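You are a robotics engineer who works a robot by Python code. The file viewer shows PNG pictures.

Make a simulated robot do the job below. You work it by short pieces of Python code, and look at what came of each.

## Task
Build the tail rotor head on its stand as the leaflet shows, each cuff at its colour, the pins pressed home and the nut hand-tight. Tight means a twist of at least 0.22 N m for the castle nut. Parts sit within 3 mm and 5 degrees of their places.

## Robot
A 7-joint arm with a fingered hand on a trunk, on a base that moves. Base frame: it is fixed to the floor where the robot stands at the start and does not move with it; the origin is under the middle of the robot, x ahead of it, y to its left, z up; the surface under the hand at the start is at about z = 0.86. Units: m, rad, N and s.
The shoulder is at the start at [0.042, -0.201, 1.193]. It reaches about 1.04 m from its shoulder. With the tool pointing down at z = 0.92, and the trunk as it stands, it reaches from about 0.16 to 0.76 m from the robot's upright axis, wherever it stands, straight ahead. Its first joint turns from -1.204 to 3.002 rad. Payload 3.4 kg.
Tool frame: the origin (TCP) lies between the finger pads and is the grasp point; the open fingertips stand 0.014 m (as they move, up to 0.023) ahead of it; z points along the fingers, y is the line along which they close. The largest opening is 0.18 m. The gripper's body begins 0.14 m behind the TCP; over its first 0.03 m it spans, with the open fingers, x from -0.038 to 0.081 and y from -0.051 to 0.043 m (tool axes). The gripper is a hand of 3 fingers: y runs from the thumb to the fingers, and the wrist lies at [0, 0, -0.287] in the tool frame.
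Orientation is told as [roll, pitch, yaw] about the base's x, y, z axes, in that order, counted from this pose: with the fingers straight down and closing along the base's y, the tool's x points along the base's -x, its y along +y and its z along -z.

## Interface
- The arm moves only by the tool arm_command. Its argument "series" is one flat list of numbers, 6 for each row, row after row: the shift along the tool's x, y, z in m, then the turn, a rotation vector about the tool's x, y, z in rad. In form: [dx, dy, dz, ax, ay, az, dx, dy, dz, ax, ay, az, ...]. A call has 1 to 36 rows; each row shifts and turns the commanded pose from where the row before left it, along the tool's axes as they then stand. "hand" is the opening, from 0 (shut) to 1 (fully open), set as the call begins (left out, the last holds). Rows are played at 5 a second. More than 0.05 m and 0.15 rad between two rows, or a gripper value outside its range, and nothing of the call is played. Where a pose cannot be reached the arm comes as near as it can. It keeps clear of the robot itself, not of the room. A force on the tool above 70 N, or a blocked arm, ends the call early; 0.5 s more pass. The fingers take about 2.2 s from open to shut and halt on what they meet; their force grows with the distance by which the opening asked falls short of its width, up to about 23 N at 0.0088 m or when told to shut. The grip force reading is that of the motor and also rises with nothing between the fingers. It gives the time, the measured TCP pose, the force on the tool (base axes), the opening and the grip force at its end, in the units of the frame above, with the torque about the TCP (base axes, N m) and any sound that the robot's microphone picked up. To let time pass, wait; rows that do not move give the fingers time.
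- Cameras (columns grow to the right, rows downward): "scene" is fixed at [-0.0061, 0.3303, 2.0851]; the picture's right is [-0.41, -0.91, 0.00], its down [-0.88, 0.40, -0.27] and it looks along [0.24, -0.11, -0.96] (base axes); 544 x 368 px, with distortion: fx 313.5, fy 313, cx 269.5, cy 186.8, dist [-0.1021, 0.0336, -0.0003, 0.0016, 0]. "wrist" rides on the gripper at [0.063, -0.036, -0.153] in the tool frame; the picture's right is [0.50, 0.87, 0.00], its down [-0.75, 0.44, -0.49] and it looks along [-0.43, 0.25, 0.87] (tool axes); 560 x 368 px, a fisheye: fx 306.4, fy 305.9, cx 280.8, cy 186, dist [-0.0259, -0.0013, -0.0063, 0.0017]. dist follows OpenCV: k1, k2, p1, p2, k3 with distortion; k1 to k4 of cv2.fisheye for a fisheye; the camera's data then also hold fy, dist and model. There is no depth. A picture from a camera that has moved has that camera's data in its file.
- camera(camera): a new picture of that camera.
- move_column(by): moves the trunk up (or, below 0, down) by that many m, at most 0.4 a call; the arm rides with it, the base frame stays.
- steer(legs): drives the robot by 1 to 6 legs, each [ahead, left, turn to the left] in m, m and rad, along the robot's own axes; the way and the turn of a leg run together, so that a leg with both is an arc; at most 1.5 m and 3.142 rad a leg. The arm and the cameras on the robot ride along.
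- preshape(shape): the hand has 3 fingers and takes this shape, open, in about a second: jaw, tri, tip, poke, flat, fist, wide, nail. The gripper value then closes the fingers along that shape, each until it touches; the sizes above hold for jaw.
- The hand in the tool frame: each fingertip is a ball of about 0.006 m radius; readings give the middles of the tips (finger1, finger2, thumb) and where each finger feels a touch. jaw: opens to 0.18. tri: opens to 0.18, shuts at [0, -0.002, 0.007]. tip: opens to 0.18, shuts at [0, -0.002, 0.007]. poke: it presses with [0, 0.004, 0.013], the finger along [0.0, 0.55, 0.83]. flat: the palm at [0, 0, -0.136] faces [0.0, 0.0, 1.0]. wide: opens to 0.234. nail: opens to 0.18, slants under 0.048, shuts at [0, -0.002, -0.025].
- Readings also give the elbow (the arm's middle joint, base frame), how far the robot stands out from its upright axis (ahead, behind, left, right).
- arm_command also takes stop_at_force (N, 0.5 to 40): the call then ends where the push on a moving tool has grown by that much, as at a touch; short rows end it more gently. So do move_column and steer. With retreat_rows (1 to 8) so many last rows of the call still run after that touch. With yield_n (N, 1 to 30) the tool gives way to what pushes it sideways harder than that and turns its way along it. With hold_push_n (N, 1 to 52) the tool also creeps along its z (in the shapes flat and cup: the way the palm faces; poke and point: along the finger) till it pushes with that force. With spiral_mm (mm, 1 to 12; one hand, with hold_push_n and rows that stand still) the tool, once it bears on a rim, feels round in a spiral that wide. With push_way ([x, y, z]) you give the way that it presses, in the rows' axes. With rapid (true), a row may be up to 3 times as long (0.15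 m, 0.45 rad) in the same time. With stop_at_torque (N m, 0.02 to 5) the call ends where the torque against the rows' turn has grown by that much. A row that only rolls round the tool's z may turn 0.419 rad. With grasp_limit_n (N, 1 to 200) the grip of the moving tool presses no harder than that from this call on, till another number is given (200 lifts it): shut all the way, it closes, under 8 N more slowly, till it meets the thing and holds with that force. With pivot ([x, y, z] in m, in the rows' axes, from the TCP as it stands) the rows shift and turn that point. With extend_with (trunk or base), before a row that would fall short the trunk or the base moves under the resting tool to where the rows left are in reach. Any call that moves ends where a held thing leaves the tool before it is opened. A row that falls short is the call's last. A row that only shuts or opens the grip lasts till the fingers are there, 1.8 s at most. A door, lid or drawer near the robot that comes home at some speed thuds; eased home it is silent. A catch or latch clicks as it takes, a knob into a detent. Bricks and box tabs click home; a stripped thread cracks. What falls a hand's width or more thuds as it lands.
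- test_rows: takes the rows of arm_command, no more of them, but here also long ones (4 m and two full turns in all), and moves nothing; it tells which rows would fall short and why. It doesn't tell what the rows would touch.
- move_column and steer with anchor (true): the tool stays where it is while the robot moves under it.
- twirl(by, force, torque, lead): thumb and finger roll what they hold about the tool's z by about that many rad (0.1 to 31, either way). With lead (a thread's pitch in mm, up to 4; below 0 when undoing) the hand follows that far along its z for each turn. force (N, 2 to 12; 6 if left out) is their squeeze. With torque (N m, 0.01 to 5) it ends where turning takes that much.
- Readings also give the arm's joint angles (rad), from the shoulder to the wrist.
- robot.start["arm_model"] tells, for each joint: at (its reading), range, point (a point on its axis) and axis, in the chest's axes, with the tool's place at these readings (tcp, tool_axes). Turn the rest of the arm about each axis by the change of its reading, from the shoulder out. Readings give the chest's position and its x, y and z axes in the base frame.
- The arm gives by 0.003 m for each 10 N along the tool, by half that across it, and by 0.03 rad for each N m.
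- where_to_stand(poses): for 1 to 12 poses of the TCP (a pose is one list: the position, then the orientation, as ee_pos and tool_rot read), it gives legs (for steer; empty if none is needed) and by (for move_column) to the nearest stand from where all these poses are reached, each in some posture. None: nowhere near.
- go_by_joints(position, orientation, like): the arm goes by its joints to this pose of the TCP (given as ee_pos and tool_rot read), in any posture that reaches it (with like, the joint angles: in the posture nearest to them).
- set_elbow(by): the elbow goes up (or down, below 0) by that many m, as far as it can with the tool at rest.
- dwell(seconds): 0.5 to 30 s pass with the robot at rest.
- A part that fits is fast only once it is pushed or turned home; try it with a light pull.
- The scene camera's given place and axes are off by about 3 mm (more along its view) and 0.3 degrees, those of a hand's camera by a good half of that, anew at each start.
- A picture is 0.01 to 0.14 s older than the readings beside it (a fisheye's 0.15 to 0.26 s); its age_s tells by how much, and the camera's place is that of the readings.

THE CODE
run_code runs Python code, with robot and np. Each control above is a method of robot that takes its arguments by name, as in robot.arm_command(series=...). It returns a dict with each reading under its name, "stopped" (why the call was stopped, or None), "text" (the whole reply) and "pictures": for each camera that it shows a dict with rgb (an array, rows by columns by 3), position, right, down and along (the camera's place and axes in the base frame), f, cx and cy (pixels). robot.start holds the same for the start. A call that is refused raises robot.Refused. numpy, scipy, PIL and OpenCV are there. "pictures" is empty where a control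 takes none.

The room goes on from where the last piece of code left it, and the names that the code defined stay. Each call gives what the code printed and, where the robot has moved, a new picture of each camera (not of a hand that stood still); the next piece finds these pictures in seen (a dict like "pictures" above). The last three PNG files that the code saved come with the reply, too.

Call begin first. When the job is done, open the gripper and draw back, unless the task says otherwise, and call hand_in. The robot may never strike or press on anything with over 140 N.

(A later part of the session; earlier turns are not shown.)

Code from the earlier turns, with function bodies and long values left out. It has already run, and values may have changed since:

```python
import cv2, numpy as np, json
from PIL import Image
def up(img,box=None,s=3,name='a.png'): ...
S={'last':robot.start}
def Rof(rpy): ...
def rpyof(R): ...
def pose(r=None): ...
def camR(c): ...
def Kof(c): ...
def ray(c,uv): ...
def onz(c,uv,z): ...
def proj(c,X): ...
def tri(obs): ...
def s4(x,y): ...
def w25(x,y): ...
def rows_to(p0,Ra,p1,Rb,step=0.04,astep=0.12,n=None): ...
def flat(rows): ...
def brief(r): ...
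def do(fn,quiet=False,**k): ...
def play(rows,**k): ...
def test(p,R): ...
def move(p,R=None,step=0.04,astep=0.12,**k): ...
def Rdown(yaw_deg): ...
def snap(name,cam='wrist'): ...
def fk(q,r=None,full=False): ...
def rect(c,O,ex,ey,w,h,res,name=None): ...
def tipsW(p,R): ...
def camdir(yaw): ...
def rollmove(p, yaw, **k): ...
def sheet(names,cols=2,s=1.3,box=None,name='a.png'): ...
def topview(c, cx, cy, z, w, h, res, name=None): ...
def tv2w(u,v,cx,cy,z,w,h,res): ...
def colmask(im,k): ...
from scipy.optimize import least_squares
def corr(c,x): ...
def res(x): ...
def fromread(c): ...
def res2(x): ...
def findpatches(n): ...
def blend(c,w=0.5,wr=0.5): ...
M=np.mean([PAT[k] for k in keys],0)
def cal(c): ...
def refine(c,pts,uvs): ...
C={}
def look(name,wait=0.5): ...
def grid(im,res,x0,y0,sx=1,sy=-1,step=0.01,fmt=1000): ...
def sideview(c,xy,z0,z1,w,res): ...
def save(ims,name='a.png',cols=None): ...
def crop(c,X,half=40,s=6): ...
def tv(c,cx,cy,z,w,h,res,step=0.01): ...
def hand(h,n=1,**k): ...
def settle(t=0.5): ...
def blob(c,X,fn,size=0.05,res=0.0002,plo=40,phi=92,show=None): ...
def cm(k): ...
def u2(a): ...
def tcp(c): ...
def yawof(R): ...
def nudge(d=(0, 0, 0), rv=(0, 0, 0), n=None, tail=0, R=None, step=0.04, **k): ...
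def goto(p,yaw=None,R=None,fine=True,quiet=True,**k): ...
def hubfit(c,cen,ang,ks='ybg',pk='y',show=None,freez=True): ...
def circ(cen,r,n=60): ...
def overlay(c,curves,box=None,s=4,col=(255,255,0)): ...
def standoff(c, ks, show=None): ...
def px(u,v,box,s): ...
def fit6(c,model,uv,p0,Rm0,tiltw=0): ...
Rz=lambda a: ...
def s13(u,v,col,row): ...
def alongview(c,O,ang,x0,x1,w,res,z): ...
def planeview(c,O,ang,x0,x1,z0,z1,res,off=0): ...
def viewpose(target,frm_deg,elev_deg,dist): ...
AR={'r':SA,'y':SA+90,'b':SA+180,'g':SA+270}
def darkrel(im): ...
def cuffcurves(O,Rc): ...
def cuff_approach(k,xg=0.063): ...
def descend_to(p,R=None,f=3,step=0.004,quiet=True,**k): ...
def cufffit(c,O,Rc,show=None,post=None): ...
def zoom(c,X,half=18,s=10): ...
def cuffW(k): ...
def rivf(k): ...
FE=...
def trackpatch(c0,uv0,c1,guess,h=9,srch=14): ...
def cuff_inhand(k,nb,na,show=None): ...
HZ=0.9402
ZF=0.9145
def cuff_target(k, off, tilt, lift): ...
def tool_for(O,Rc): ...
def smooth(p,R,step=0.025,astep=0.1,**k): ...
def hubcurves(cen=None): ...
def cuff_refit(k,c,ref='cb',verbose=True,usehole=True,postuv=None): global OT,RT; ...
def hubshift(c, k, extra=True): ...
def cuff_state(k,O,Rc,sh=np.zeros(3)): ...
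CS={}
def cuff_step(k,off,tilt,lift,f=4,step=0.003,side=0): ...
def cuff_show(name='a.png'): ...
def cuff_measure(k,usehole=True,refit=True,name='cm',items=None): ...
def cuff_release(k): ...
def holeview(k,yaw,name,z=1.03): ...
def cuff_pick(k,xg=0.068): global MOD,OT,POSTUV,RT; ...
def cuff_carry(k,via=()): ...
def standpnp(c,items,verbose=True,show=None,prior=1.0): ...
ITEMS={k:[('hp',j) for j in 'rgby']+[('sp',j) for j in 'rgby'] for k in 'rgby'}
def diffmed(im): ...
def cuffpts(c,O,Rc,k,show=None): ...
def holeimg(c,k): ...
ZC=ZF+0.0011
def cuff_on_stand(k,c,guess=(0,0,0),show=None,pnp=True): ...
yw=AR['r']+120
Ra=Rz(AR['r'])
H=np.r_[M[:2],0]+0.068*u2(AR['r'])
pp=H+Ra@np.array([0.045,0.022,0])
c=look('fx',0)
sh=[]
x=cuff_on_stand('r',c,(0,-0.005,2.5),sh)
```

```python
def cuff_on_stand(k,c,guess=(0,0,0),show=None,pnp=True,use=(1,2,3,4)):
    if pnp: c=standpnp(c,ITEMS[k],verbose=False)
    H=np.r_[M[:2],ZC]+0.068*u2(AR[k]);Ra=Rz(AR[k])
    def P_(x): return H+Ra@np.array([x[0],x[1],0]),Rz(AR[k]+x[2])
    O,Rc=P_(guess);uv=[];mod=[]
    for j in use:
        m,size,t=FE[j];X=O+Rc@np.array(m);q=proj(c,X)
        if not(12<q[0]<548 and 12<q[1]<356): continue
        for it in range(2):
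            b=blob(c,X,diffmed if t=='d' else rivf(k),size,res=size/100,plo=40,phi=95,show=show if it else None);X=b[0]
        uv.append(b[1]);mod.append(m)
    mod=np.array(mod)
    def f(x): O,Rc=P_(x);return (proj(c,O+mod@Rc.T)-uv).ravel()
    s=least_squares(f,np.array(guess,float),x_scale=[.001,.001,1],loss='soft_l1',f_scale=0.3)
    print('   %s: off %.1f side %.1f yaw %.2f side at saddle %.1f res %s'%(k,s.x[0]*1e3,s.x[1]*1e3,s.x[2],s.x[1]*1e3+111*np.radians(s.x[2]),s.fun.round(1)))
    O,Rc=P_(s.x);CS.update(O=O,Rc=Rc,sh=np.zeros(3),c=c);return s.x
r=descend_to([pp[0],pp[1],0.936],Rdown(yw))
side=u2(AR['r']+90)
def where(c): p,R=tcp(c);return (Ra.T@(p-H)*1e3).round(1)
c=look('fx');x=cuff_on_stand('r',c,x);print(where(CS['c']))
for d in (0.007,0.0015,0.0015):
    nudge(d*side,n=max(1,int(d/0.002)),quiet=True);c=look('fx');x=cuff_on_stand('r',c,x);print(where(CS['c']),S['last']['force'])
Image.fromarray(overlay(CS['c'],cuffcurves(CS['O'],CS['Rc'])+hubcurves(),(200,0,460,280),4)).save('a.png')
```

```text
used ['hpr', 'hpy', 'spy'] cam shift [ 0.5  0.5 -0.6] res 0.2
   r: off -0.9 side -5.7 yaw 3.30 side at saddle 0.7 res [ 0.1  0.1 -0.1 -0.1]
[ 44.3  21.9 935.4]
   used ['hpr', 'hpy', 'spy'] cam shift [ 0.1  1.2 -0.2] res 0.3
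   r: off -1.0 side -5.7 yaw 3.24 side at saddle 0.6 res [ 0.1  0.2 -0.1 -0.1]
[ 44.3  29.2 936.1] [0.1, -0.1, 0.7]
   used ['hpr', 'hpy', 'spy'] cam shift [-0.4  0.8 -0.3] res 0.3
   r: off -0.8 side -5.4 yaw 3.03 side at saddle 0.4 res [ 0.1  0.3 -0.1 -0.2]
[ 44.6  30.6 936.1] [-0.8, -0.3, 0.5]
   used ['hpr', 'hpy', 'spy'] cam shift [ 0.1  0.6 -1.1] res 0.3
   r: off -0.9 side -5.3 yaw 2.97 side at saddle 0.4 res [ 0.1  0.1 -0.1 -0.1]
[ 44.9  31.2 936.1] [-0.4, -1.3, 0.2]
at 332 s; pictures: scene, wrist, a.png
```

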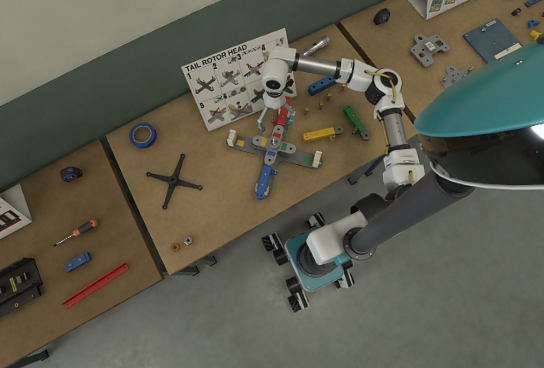

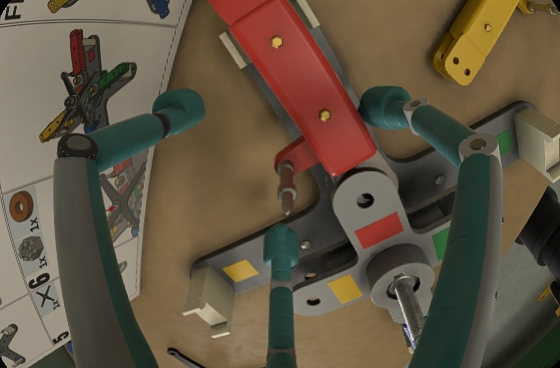

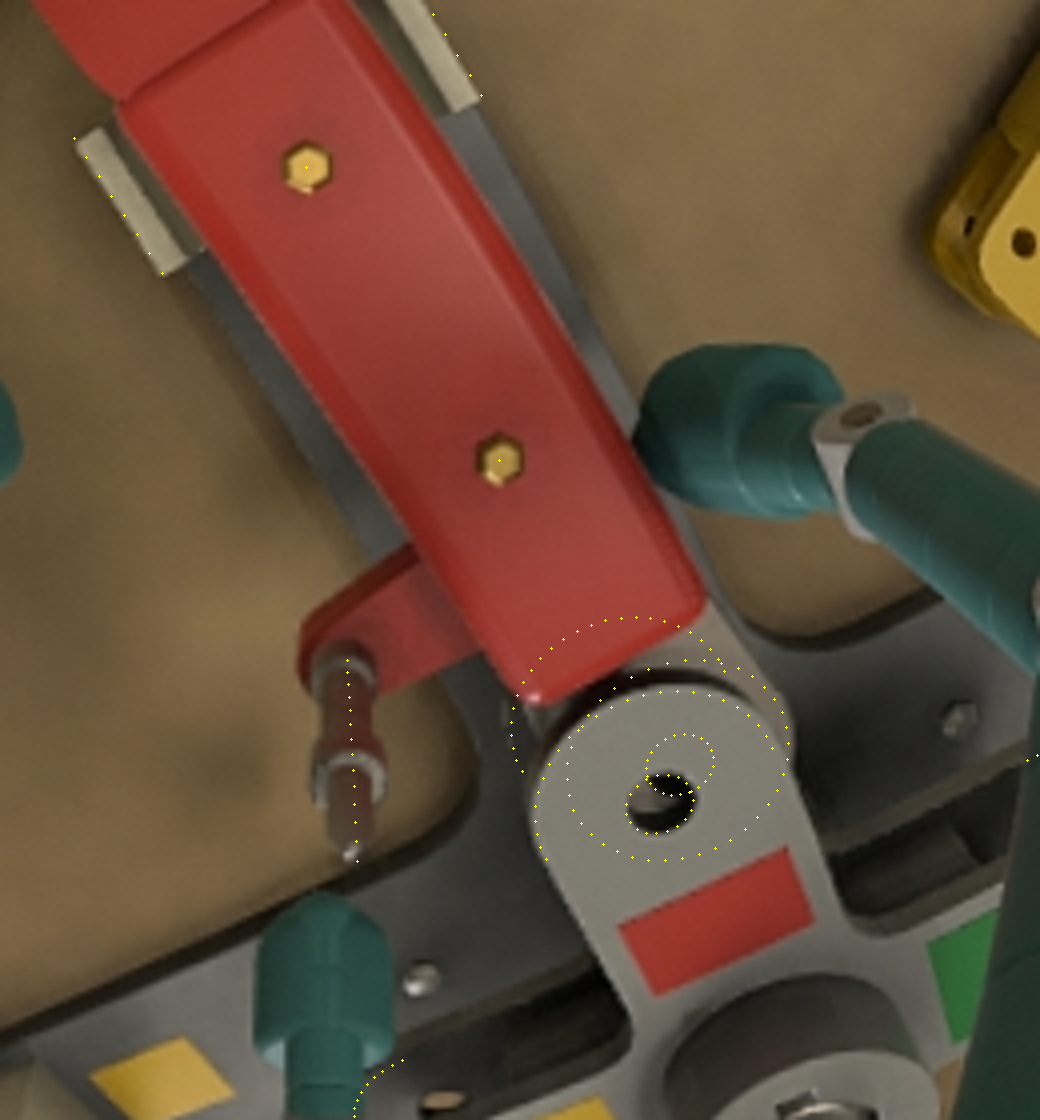

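```python
for i in range(9):
    if x[1]>-0.0006: break
    d=float(np.clip(-x[1]*0.3,0.0005,0.0012))
    nudge(d*side,n=1,quiet=True);c=look('fx');x=cuff_on_stand('r',c,x);print(where(CS['c']),S['last']['force'])
Image.fromarray(overlay(CS['c'],cuffcurves(CS['O'],CS['Rc'])+hubcurves(),(200,0,460,280),4)).save('a.png')
```

```text
used ['hpr', 'hpy', 'spy'] cam shift [-0.4  0.8 -0.1] res 0.3
   r: off -0.9 side -4.4 yaw 2.62 side at saddle 0.7 res [ 0.1  0.2 -0.1 -0.2]
[ 44.1  32.7 935.8] [-0.5, -0.9, 0.5]
   used ['hpr', 'hpy', 'spy'] cam shift [ 0.4  0.7 -0.2] res 0.3
   r: off -0.8 side 1.1 yaw 0.01 side at saddle 1.1 res [ 0.1  0.2 -0.1 -0.2]
[ 44.   34.3 935.6] [-0.3, 0.0, -0.3]
at 334 s; pictures: scene, wrist, a.png
```

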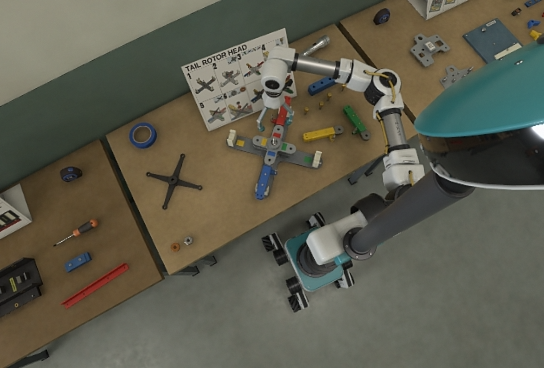

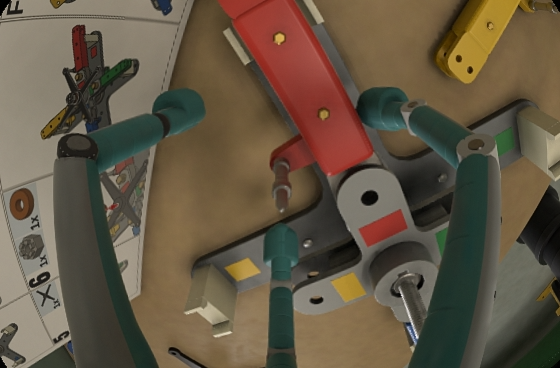

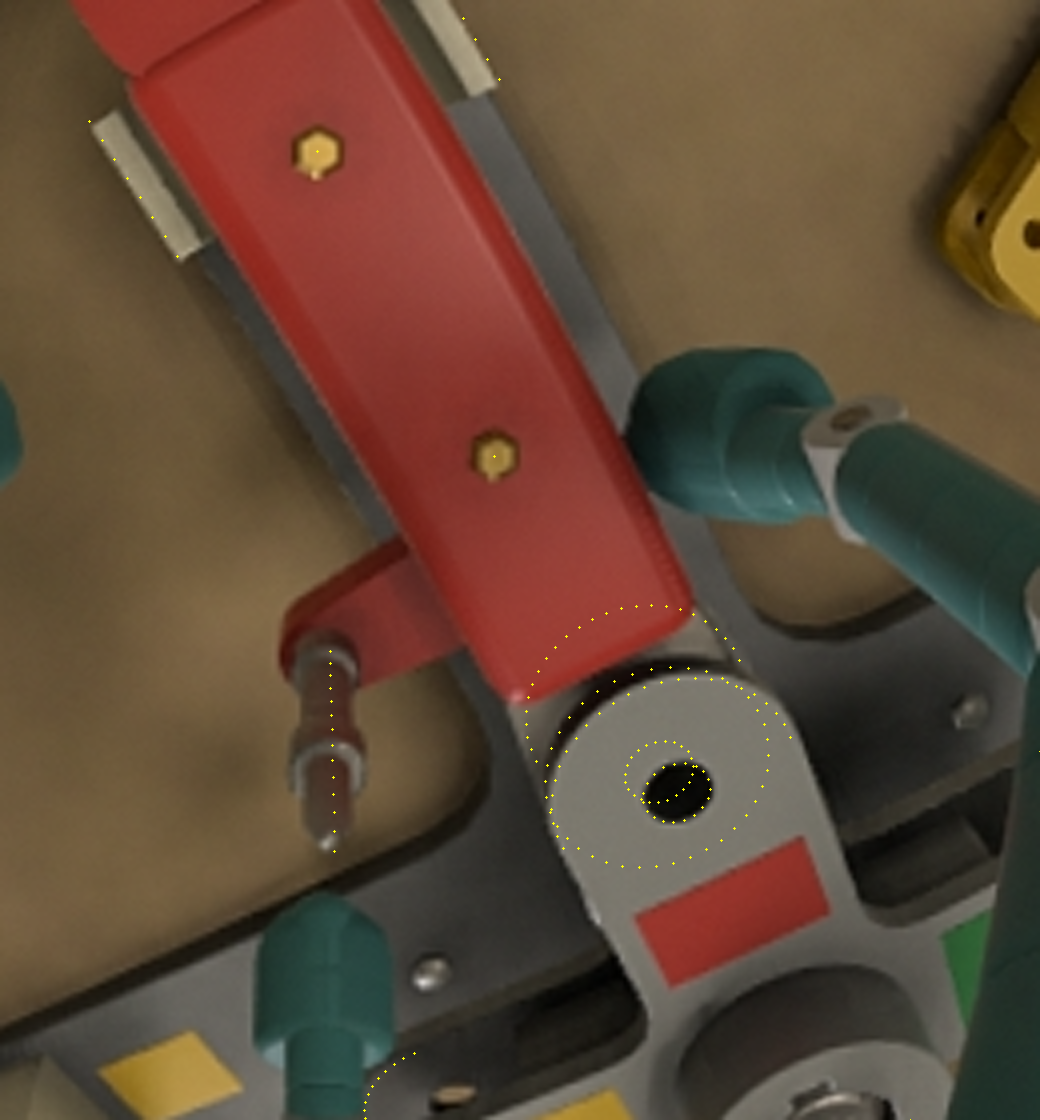

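```python
nudge(-0.008*side,n=2,quiet=True);nudge([0,0,0.095],n=5,quiet=True)
c=holeview('r',100,'hr')
save([holeimg(C['hb'],'b'),holeimg(c,'r')],'a.png')
```

```text
at 340 s; pictures: scene, wrist, a.png
```

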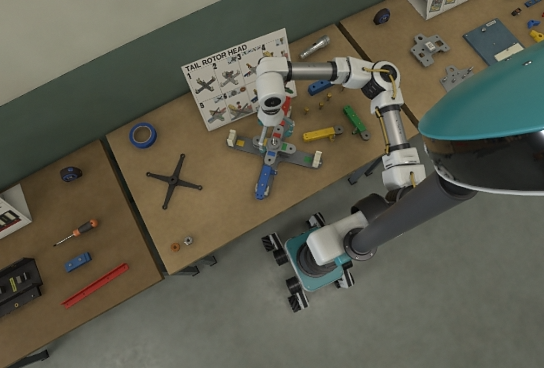

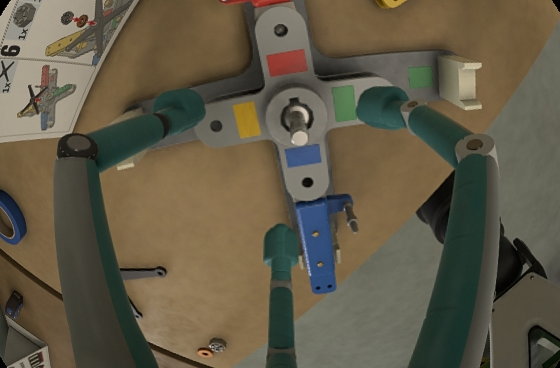

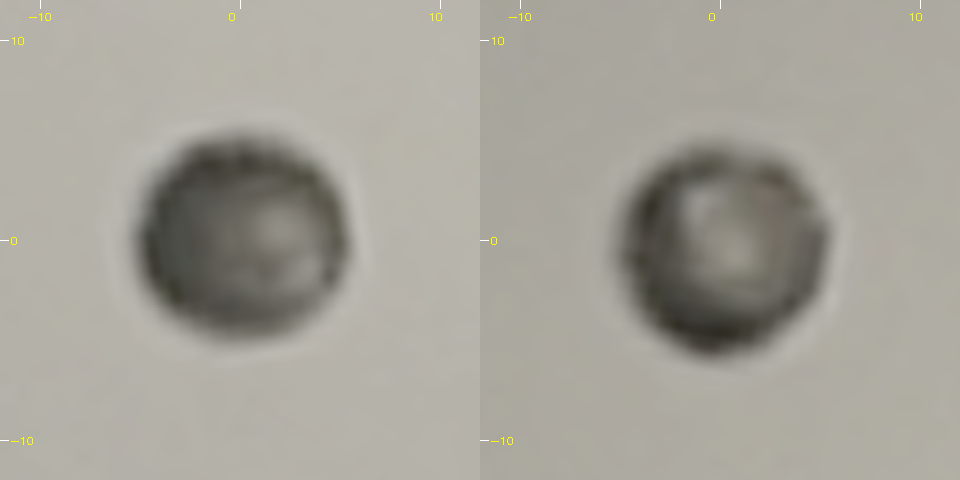

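```python
def cuff_release(k):
    ft=np.array(S['last']['fingertips']);yt=-ft[2,1];yf=ft[:2,1].mean()
    r_=(yt+yf+0.0075)/1.5;h=(r_-0.006)/0.09
    shift=((r_/2-yf)-(r_-yt))/2
    print('release: thumb',yt,'fingers',yf,'h',h,'shift',shift)
    r=hand(float(h),3,quiet=True);print(r['fingertips'],r['force'])
    r=nudge(shift*u2(AR[k]+90),n=1,quiet=True)
    r=nudge([0,0,0.03],n=6,quiet=True,stop_at_force=5)
    r=nudge([0,0,0.06],n=3,quiet=True)
goto([0.42,-0.10,1.04],150,fine=False)
cuff_pick('g',0.0635)
```

```text
seen [ 0.3366 -0.2726  5.723 ] was (array([ 0.3368, -0.273 ,  0.8765]), np.float64(5.76719543729538)) [ 0.1 -0.3 -0.1  0.1 -0.   0.1]
[ 0.0009 -0.0008  0.8847]
[[0.0047, 0.011, 0.0028], [-0.0047, 0.0108, 0.0029], [-0.0002, -0.0275, 0.0064]] 0.0351
t 357.4 pos [0.4012, -0.2735, 0.8968] rot [0.002, 0.0, -3.041] F [0.5, -0.1, -4.1] T [-0.01, 0.01, 0.05] w 0.0351 gf 22.7 stop None
   | mean force: [-0.3, 0.08, -3.9]
   | touch: [[0.0025, 0.0084, 0.0039], [-0.0037, 0.0088, 0.0039], [0.0, -0.0243, 0.0062]]
flat [ 0.3366 -0.2722  0.8599  5.6637] [-0.  -0.2  0.1 -0.1 -0.1 -0.1 -0.1  0.1  0.2  0.3 -0. ]
post [181.3402 181.7766] [178.3402 180.0266] 0.96 res [-0.  -0.   0.   0.  -0.   0.   0.1 -0.   0.  -0.  -0.1  0. ]
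pose [ 0.3361 -0.271   0.8729] roll,pitch,yaw [-1.6787  0.1702  5.5479] hole in tool [-0.0645 -0.0084  0.024 ]
in hand [-0.0645 -0.0086  0.024 ] [-1.0066  0.1946 -0.2123] res 0.2 post 0.96
at 357 s; pictures: scene, wrist, a.png
```

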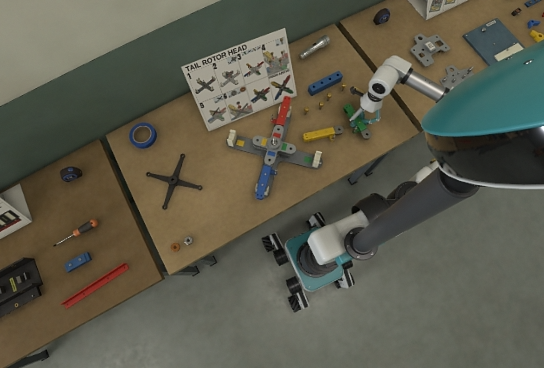

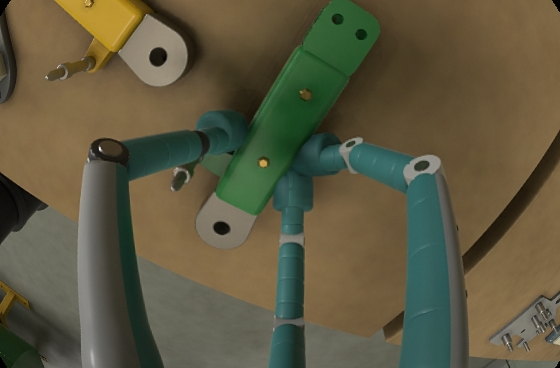

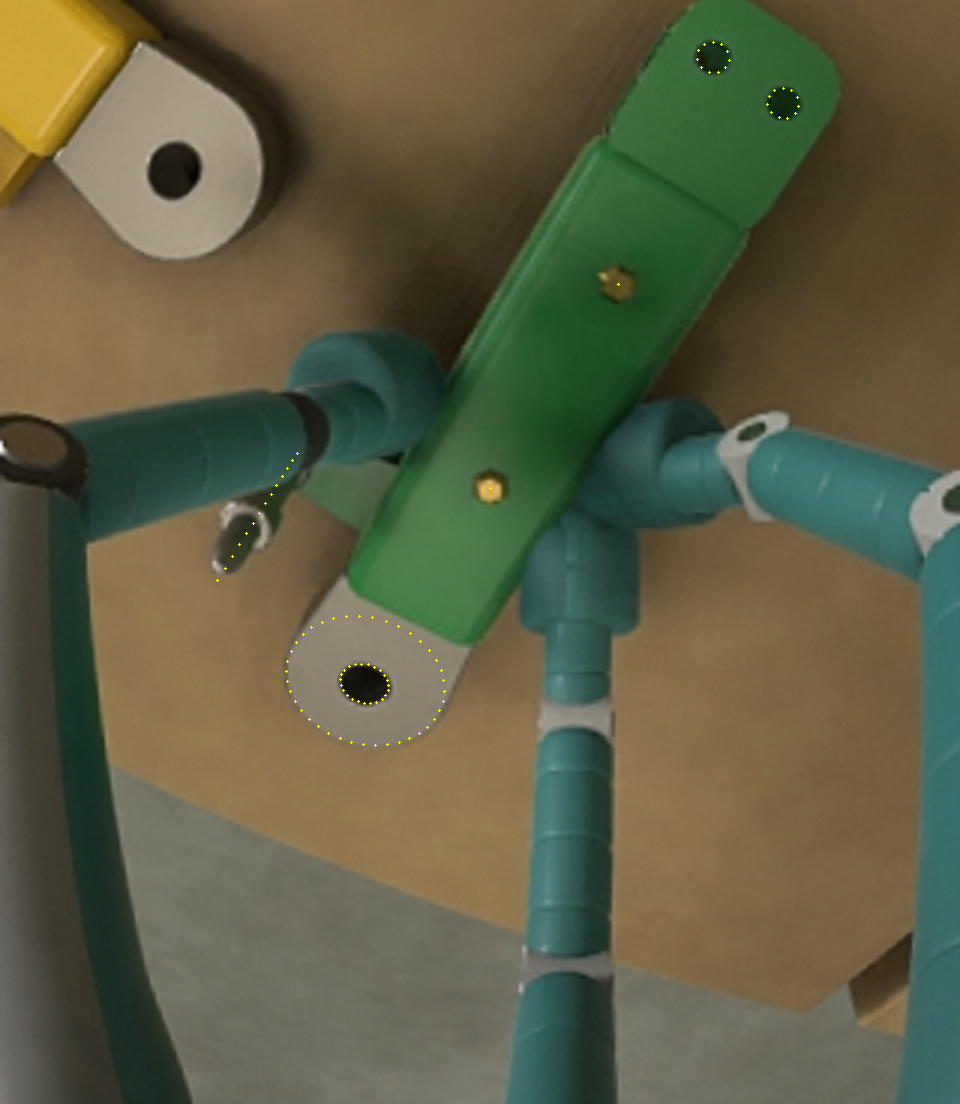

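```python
cuff_carry('g')
cuff_measure('g');cuff_show('b.png')
```

```text
in hand [-0.0646 -0.0088  0.0236] [-1.143   0.5381 -0.1454] res 0.2 post 0.95
[ 0.3159 -0.0162  0.9462] [-1.1318  4.7409 50.9651]
in hand [-0.0646 -0.0084  0.0232] [-1.1419  0.7897  0.1295] res 0.35 post 0.56
   used ['hpg', 'hpb'] cam shift [ 0.6 -0.   0.4] res 0.2
in hand [-0.0646 -0.0084  0.0231] [-1.1439  0.8511  0.1049] res 0.32 post 0.55
off 43.2 side -1.4 lift(hole) 33.3 tip lift 32.0 | at saddle side -1.4 lift 37.9 | roll 0.3 tilt 4.0 yaw -0.0 hubshift [0. 0. 0.]
   force out/side/up [-0.2  0.2 -3.4] cam shift [ 0.6 -0.   0.4]
at 370 s; pictures: scene, wrist, b.png
```

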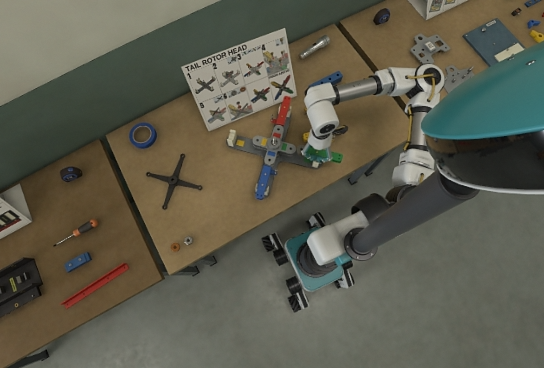

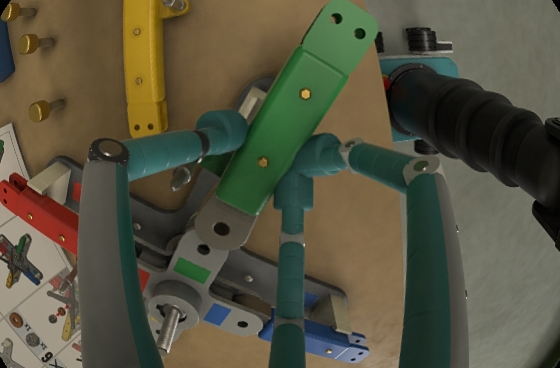

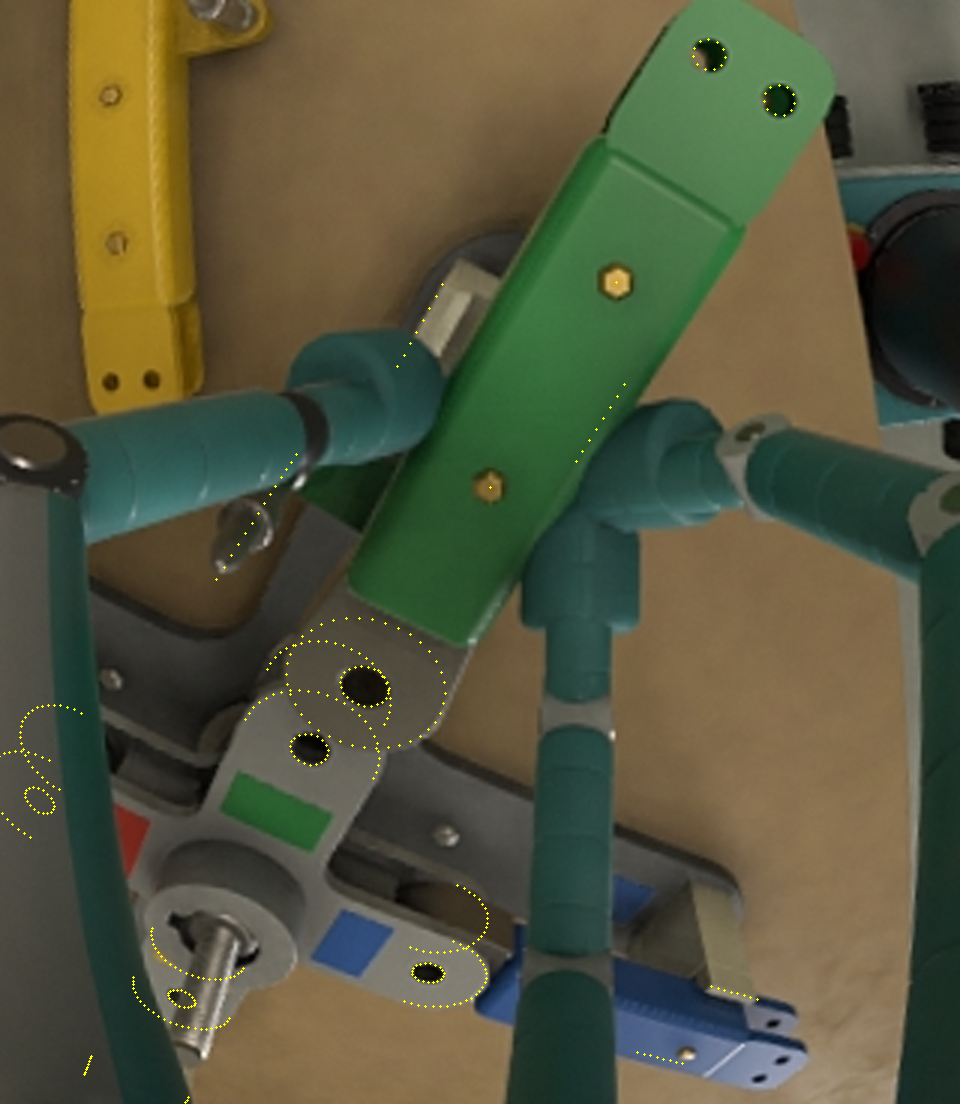

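```python
def tipstate(k):
    Ra=Rz(AR[k]);O,Rc=CS['O'],CS['Rc'];d=Ra.T@(O-np.r_[M[:2],ZF]-0.068*u2(AR[k]));return d,(d+Ra.T@Rc@np.array([-0.018,0,0]))[2]
def cuff_enter(k,lift=0.0018):
    cuff_step(k,0.045,4.2,lift);cuff_measure(k)
    for i in range(3):
        d,tl=tipstate(k)
        if abs(tl-lift)<0.00045 and abs(d[1])<0.0007: break
        nudge(-d[1]*u2(AR[k]+90)+[0,0,lift-tl]-0.0005*u2(AR[k]),n=1,quiet=True);cuff_measure(k)
    d,tl=tipstate(k)
    r=nudge(-(d[0]-0.031)*u2(AR[k]),n=8,stop_at_force=4,quiet=True);cuff_measure(k);cuff_show()
cuff_enter('g')
```

```text
used ['hpg', 'hpb'] cam shift [0.6 0.1 0.8] res 0.2
in hand [-0.0647 -0.0084  0.0231] [-1.1461  0.9625  0.0837] res 0.32 post 0.58
off 45.1 side 0.5 lift(hole) 2.7 tip lift 1.4 | at saddle side 0.5 lift 7.6 | roll 0.0 tilt 4.2 yaw -0.0 hubshift [0. 0. 0.]
   force out/side/up [ 0.1 -0.2 -3.7] cam shift [0.6 0.1 0.8]
t 374.6 pos [0.3199, -0.0107, 0.9444] rot [-0.016, 0.091, 0.883] F [-0.2, -0.8, -3.3] T [0.0, 0.0, -0.03] w 0.0347 gf 22.8 stop stopped in row 7: the force on the tool changed by as much as was asked; the commanded pose now lies on the row's line, as far along as the tool got
   | touch: [[0.0014, 0.0089, 0.0038], [-0.0033, 0.0095, 0.0036], [0.0001, -0.024, 0.0056]]
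   | joints allow a turn about the tool's z of: [0.873, -5.061]
   | stopped in row 7: the force on the tool changed by as much as was asked; the commanded pose now lies on the row's line, as far along as the tool got
   used ['hpg', 'hpb'] cam shift [ 0.9 -0.2  0.6] res 0.3
in hand [-0.0643 -0.0084  0.0236] [-1.148   0.5172  0.087 ] res 0.21 post 0.55
off 39.1 side 0.7 lift(hole) 2.0 tip lift 0.6 | at saddle side 0.6 lift 7.8 | roll -0.2 tilt 4.6 yaw -0.1 hubshift [0. 0. 0.]
   force out/side/up [ 0.7  0.3 -3.4] cam shift [ 0.9 -0.2  0.6]
at 375 s; pictures: scene, wrist, a.png
```

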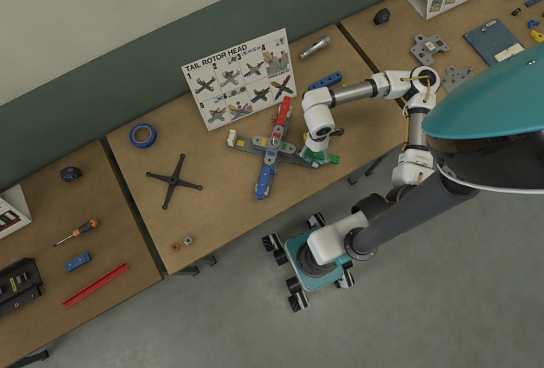

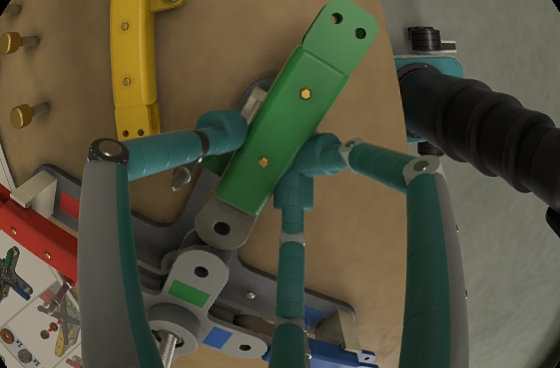

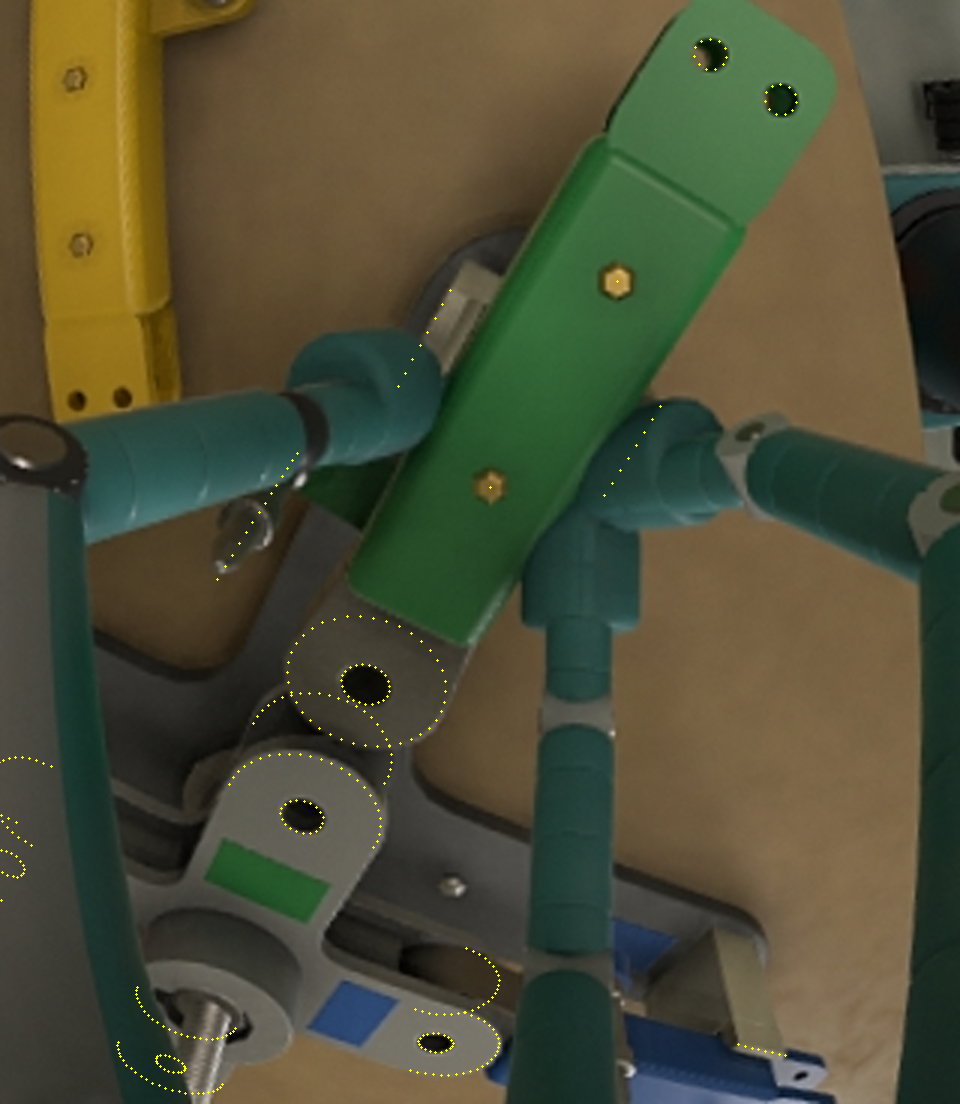

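```python
k='g'
nudge(0.002*u2(AR[k])-0.0005*u2(AR[k]+90)+[0,0,0.0012],n=2,quiet=True);cuff_measure(k)
d,tl=tipstate(k)
if 0.0013<tl<0.0027:
    r=nudge(-(d[0]-0.031)*u2(AR[k]),n=7,stop_at_force=4,quiet=True);cuff_measure(k);cuff_show()
```

```text
used ['hpg', 'hpb'] cam shift [ 0.2 -0.4  0.3] res 0.3
in hand [-0.0645 -0.0079  0.0236] [-1.1452  0.6971  0.4658] res 0.18 post 0.58
off 40.4 side -0.1 lift(hole) 2.8 tip lift 1.3 | at saddle side 0.3 lift 8.4 | roll -0.2 tilt 4.6 yaw 0.4 hubshift [0. 0. 0.]
   force out/side/up [-0.2  0.4 -3.4] cam shift [ 0.2 -0.4  0.3]
t 378.0 pos [0.3212, -0.0094, 0.9468] rot [-0.017, 0.093, 0.885] F [-1.1, -1.5, -2.8] T [0.04, 0.04, -0.01] w 0.0347 gf 22.7 stop stopped in row 6: the force on the tool changed by as much as was asked; the commanded pose now lies on the row's line, as far along as the tool got
   | touch: [[0.001, 0.009, 0.0037], [-0.0006, 0.0092, 0.0044], [-0.0003, -0.024, 0.0068]]
   | joints allow a turn about the tool's z of: [0.873, -5.061]
   | stopped in row 6: the force on the tool changed by as much as was asked; the commanded pose now lies on the row's line, as far along as the tool got
   used ['hpg', 'hpb'] cam shift [-0.4 -0.3  0.1] res 0.3
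in hand [-0.064  -0.0079  0.0241] [-1.1466 -0.0463  0.4766] res 0.22 post 0.59
off 38.5 side -1.0 lift(hole) 2.7 tip lift 1.0 | at saddle side -0.6 lift 9.4 | roll -0.2 tilt 5.3 yaw 0.3 hubshift [0. 0. 0.]
   force out/side/up [ 2.   0.1 -3.4] cam shift [-0.4 -0.3  0.1]
at 378 s; pictures: scene, wrist, a.png
```

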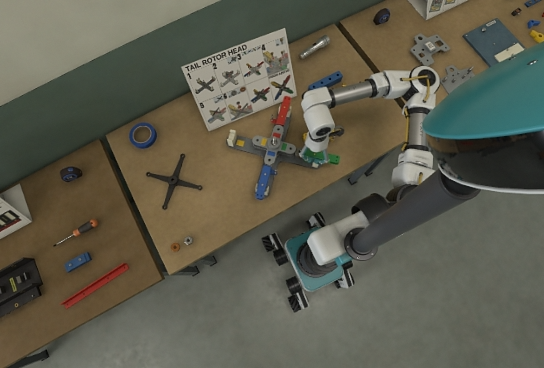

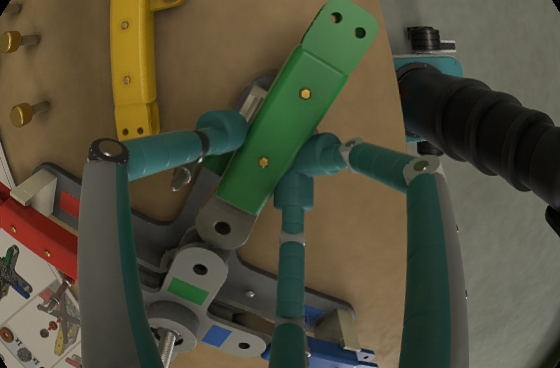

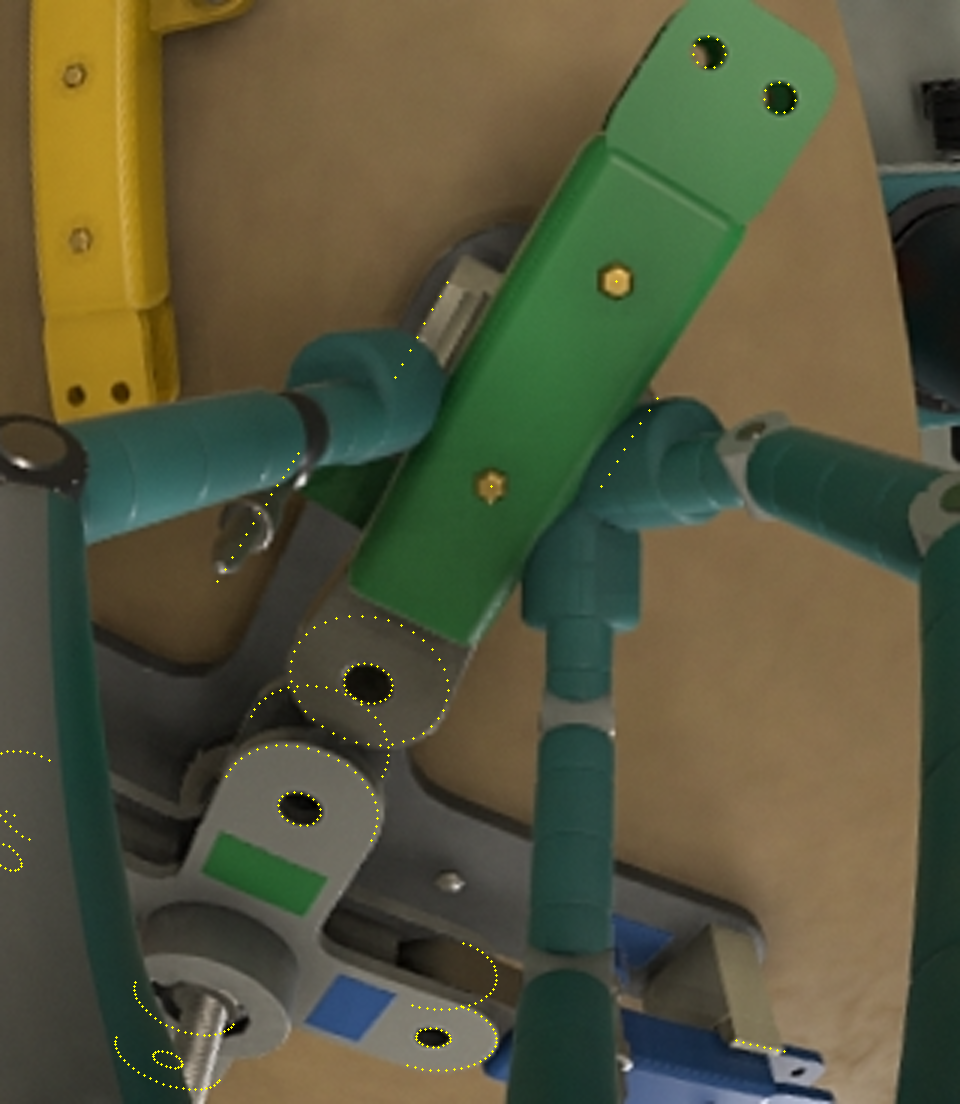

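```python
cuff_step(k,0.0425,4.2,0.0021,f=8);cuff_measure(k)
for i in range(3):
    d,tl=tipstate(k)
    if abs(tl-0.0022)<0.0004 and abs(d[1])<0.0008: break
    nudge(-d[1]*u2(AR[k]+90)+[0,0,0.0022-tl]-0.0003*u2(AR[k]),n=1,quiet=True);cuff_measure(k)
d,tl=tipstate(k)
r=nudge(-(d[0]-0.031)*u2(AR[k]),n=7,stop_at_force=4,quiet=True);cuff_measure(k);cuff_show()
```

```text
used ['hpg', 'hpb'] cam shift [-0.  -0.3 -0. ] res 0.2
in hand [-0.0643 -0.0078  0.0238] [-1.1474  0.3666  0.5852] res 0.21 post 0.62
off 42.5 side -0.3 lift(hole) 3.8 tip lift 2.7 | at saddle side -0.2 lift 8.3 | roll -0.1 tilt 3.8 yaw 0.1 hubshift [0. 0. 0.]
   force out/side/up [-0.   0.  -3.9] cam shift [-0.  -0.3 -0. ]
   used ['hpg', 'hpb'] cam shift [ 0.5 -0.8  0.1] res 0.3
in hand [-0.0643 -0.0077  0.0238] [-1.1484  0.393   0.598 ] res 0.21 post 0.63
off 41.6 side -0.2 lift(hole) 2.5 tip lift 1.3 | at saddle side -0.1 lift 7.2 | roll -0.2 tilt 3.8 yaw 0.1 hubshift [0. 0. 0.]
   force out/side/up [ 0.4 -0.3 -3.4] cam shift [ 0.5 -0.8  0.1]
   used ['hpg', 'hpb', 'spb'] cam shift [-0.5  0.4 -0.1] res 0.4
in hand [-0.0643 -0.0077  0.0238] [-1.1493  0.4272  0.5895] res 0.18 post 0.63
off 41.0 side 0.3 lift(hole) 3.3 tip lift 2.1 | at saddle side 0.4 lift 7.9 | roll -0.2 tilt 3.7 yaw 0.1 hubshift [0. 0. 0.]
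   force out/side/up [ 0.2 -0.3 -3.6] cam shift [-0.5  0.4 -0.1]
   used ['hpg', 'hpb'] cam shift [-0.2 -0.1  0. ] res 0.3
in hand [-0.0643 -0.0079  0.0242] [-1.1512  0.061   0.4597] res 0.22 post 0.59
off 32.2 side 1.2 lift(hole) 3.7 tip lift 2.4 | at saddle side 1.1 lift 9.3 | roll -0.1 tilt 4.1 yaw -0.1 hubshift [0. 0. 0.]
   force out/side/up [-0.1 -0.1 -3.9] cam shift [-0.2 -0.1  0. ]
at 384 s; pictures: scene, wrist, a.png
```

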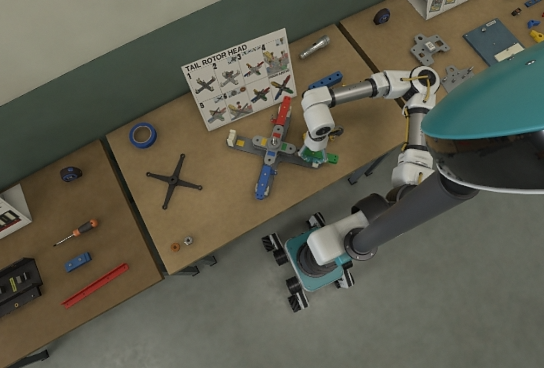

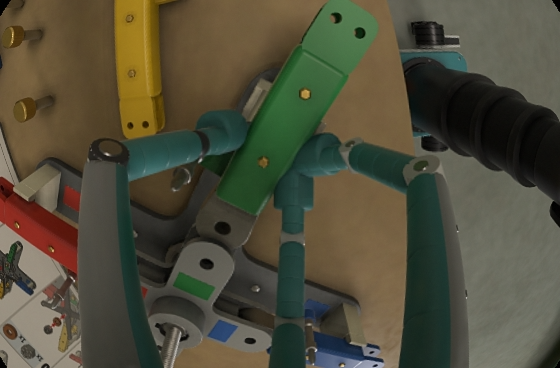

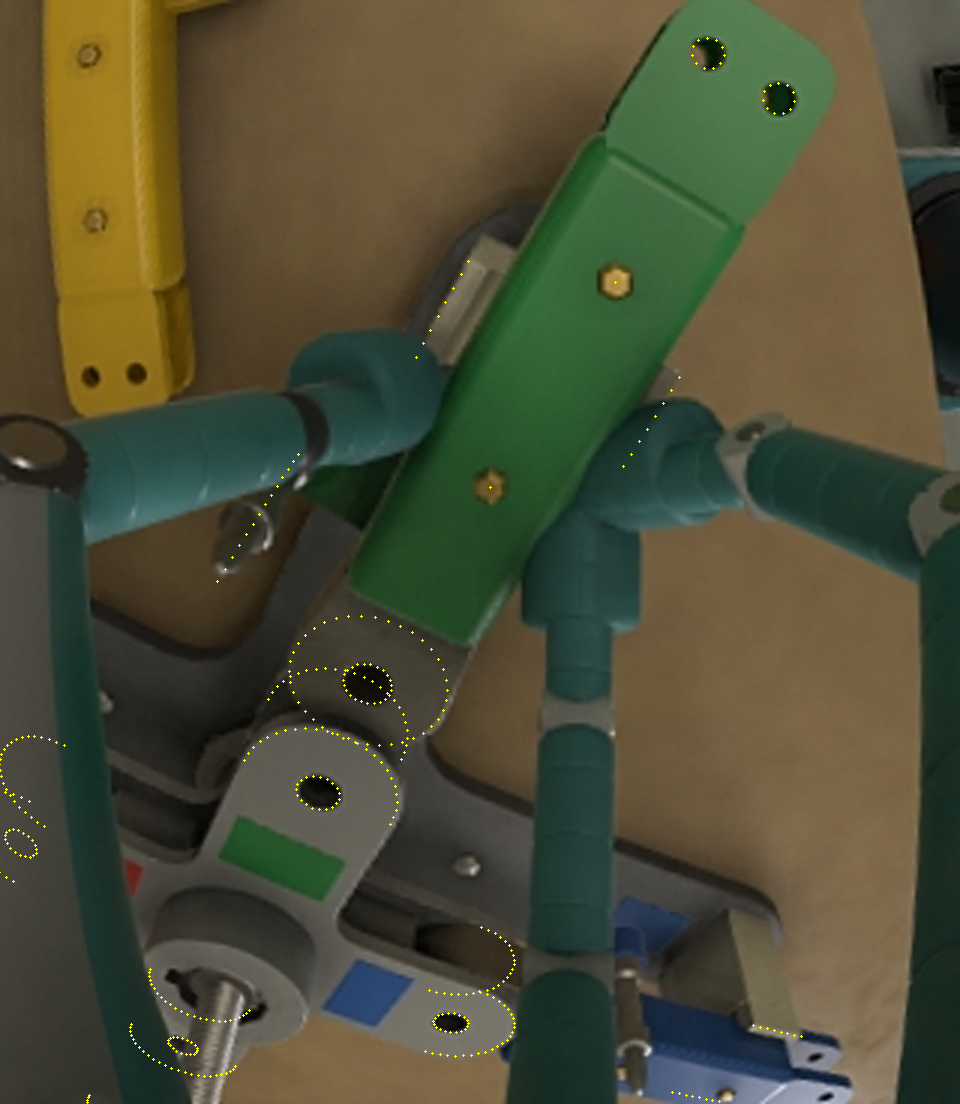

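```python
cuff_step(k,0.019,2.8,0.0019,step=0.002,f=5);cuff_measure(k,usehole=False)
cuff_step(k,0.008,1.2,0.0019,step=0.002,f=5);cuff_measure(k,usehole=False)
cuff_step(k,-0.0005,0.3,0.0016,step=0.0015,f=4);cuff_measure(k,usehole=False);cuff_show()
```

```text
used ['hpg', 'hpb'] cam shift [-0.5 -0.6 -0.1] res 0.3
in hand [-0.0642 -0.0082  0.0246] [-1.1508 -0.2681  0.3362] res 0.15 post 0.58
off 18.6 side -0.1 lift(hole) 2.1 tip lift 1.1 | at saddle side -0.3 lift 7.4 | roll 0.2 tilt 3.3 yaw -0.2 hubshift [0. 0. 0.]
   force out/side/up [ 0.2 -0.1 -3.9] cam shift [-0.5 -0.6 -0.1]
   used ['hpg', 'hpb'] cam shift [-0.9 -0.4 -0.3] res 0.3
in hand [-0.064  -0.0084  0.0253] [-1.1486 -1.1151  0.2092] res 0.15 post 0.55
off 8.1 side 0.4 lift(hole) 2.4 tip lift 1.8 | at saddle side -0.0 lift 5.8 | roll -0.1 tilt 1.9 yaw -0.2 hubshift [0. 0. 0.]
   force out/side/up [ 0.1 -0.3 -3.9] cam shift [-0.9 -0.4 -0.3]
   used ['hpg', 'hpb'] cam shift [-0.2 -0.5 -0. ] res 0.3
in hand [-0.064  -0.0084  0.0252] [-1.1482 -0.8485  0.2046] res 0.14 post 0.42
off 0.4 side 0.1 lift(hole) 1.6 tip lift 1.5 | at saddle side -0.1 lift 2.0 | roll 0.0 tilt 0.2 yaw -0.1 hubshift [0. 0. 0.]
   force out/side/up [ 0.5  0.2 -3.2] cam shift [-0.2 -0.5 -0. ]
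at 391 s; pictures: scene, wrist, a.png
```

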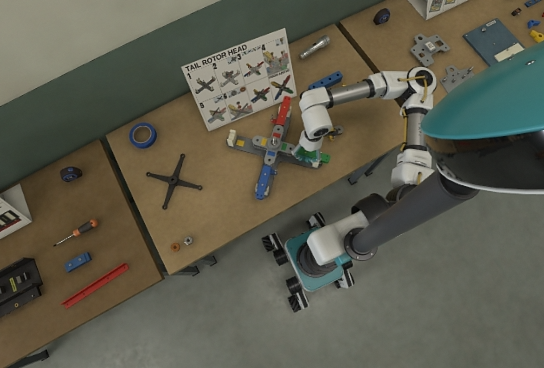

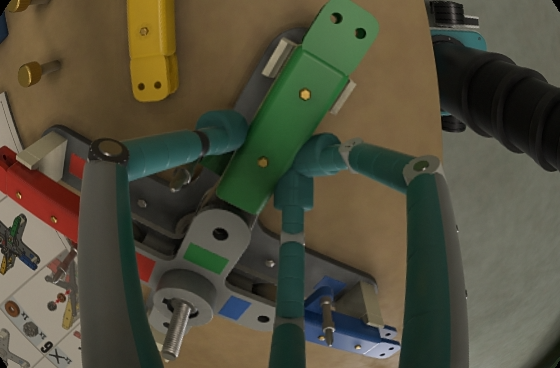

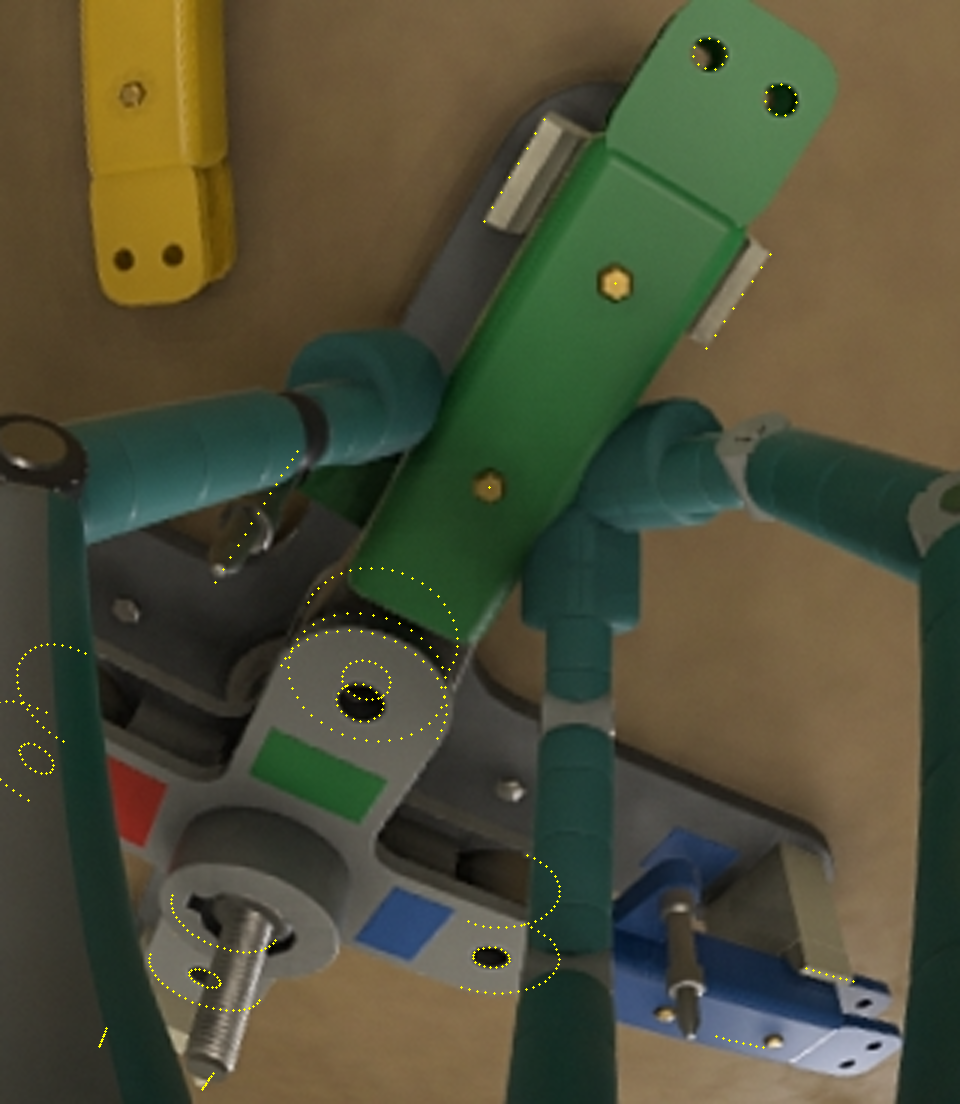

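```python
r=nudge(-0.0008*u2(AR[k])+[0,0,-0.001],n=2,quiet=True);cuff_measure(k,usehole=False)
cuff_release(k)
c=holeview('g',50,'hg')
save([holeimg(C['hb'],'b'),holeimg(C['hr'],'r'),holeimg(c,'g')],'a.png')
```

```text
used ['hpg', 'hpb'] cam shift [ 0.7 -0.7  0.3] res 0.3
in hand [-0.064  -0.0084  0.025 ] [-1.1468 -0.7949  0.1534] res 0.18 post 0.45
off -0.3 side 0.5 lift(hole) 1.6 tip lift 1.5 | at saddle side 0.0 lift 1.9 | roll 0.1 tilt 0.2 yaw -0.2 hubshift [0. 0. 0.]
   force out/side/up [ 0.5 -0.4 -1. ] cam shift [ 0.7 -0.7  0.3]
release: thumb 0.0275 fingers 0.01105 h 0.27444444444444444 shift 0.0005499999999999993
[[0.0262, 0.0161, 0.0072], [-0.0267, 0.016, 0.0079], [0.0002, -0.0306, 0.0067]] [-0.6, -0.3, -0.5]
at 400 s; pictures: scene, wrist, a.png
```

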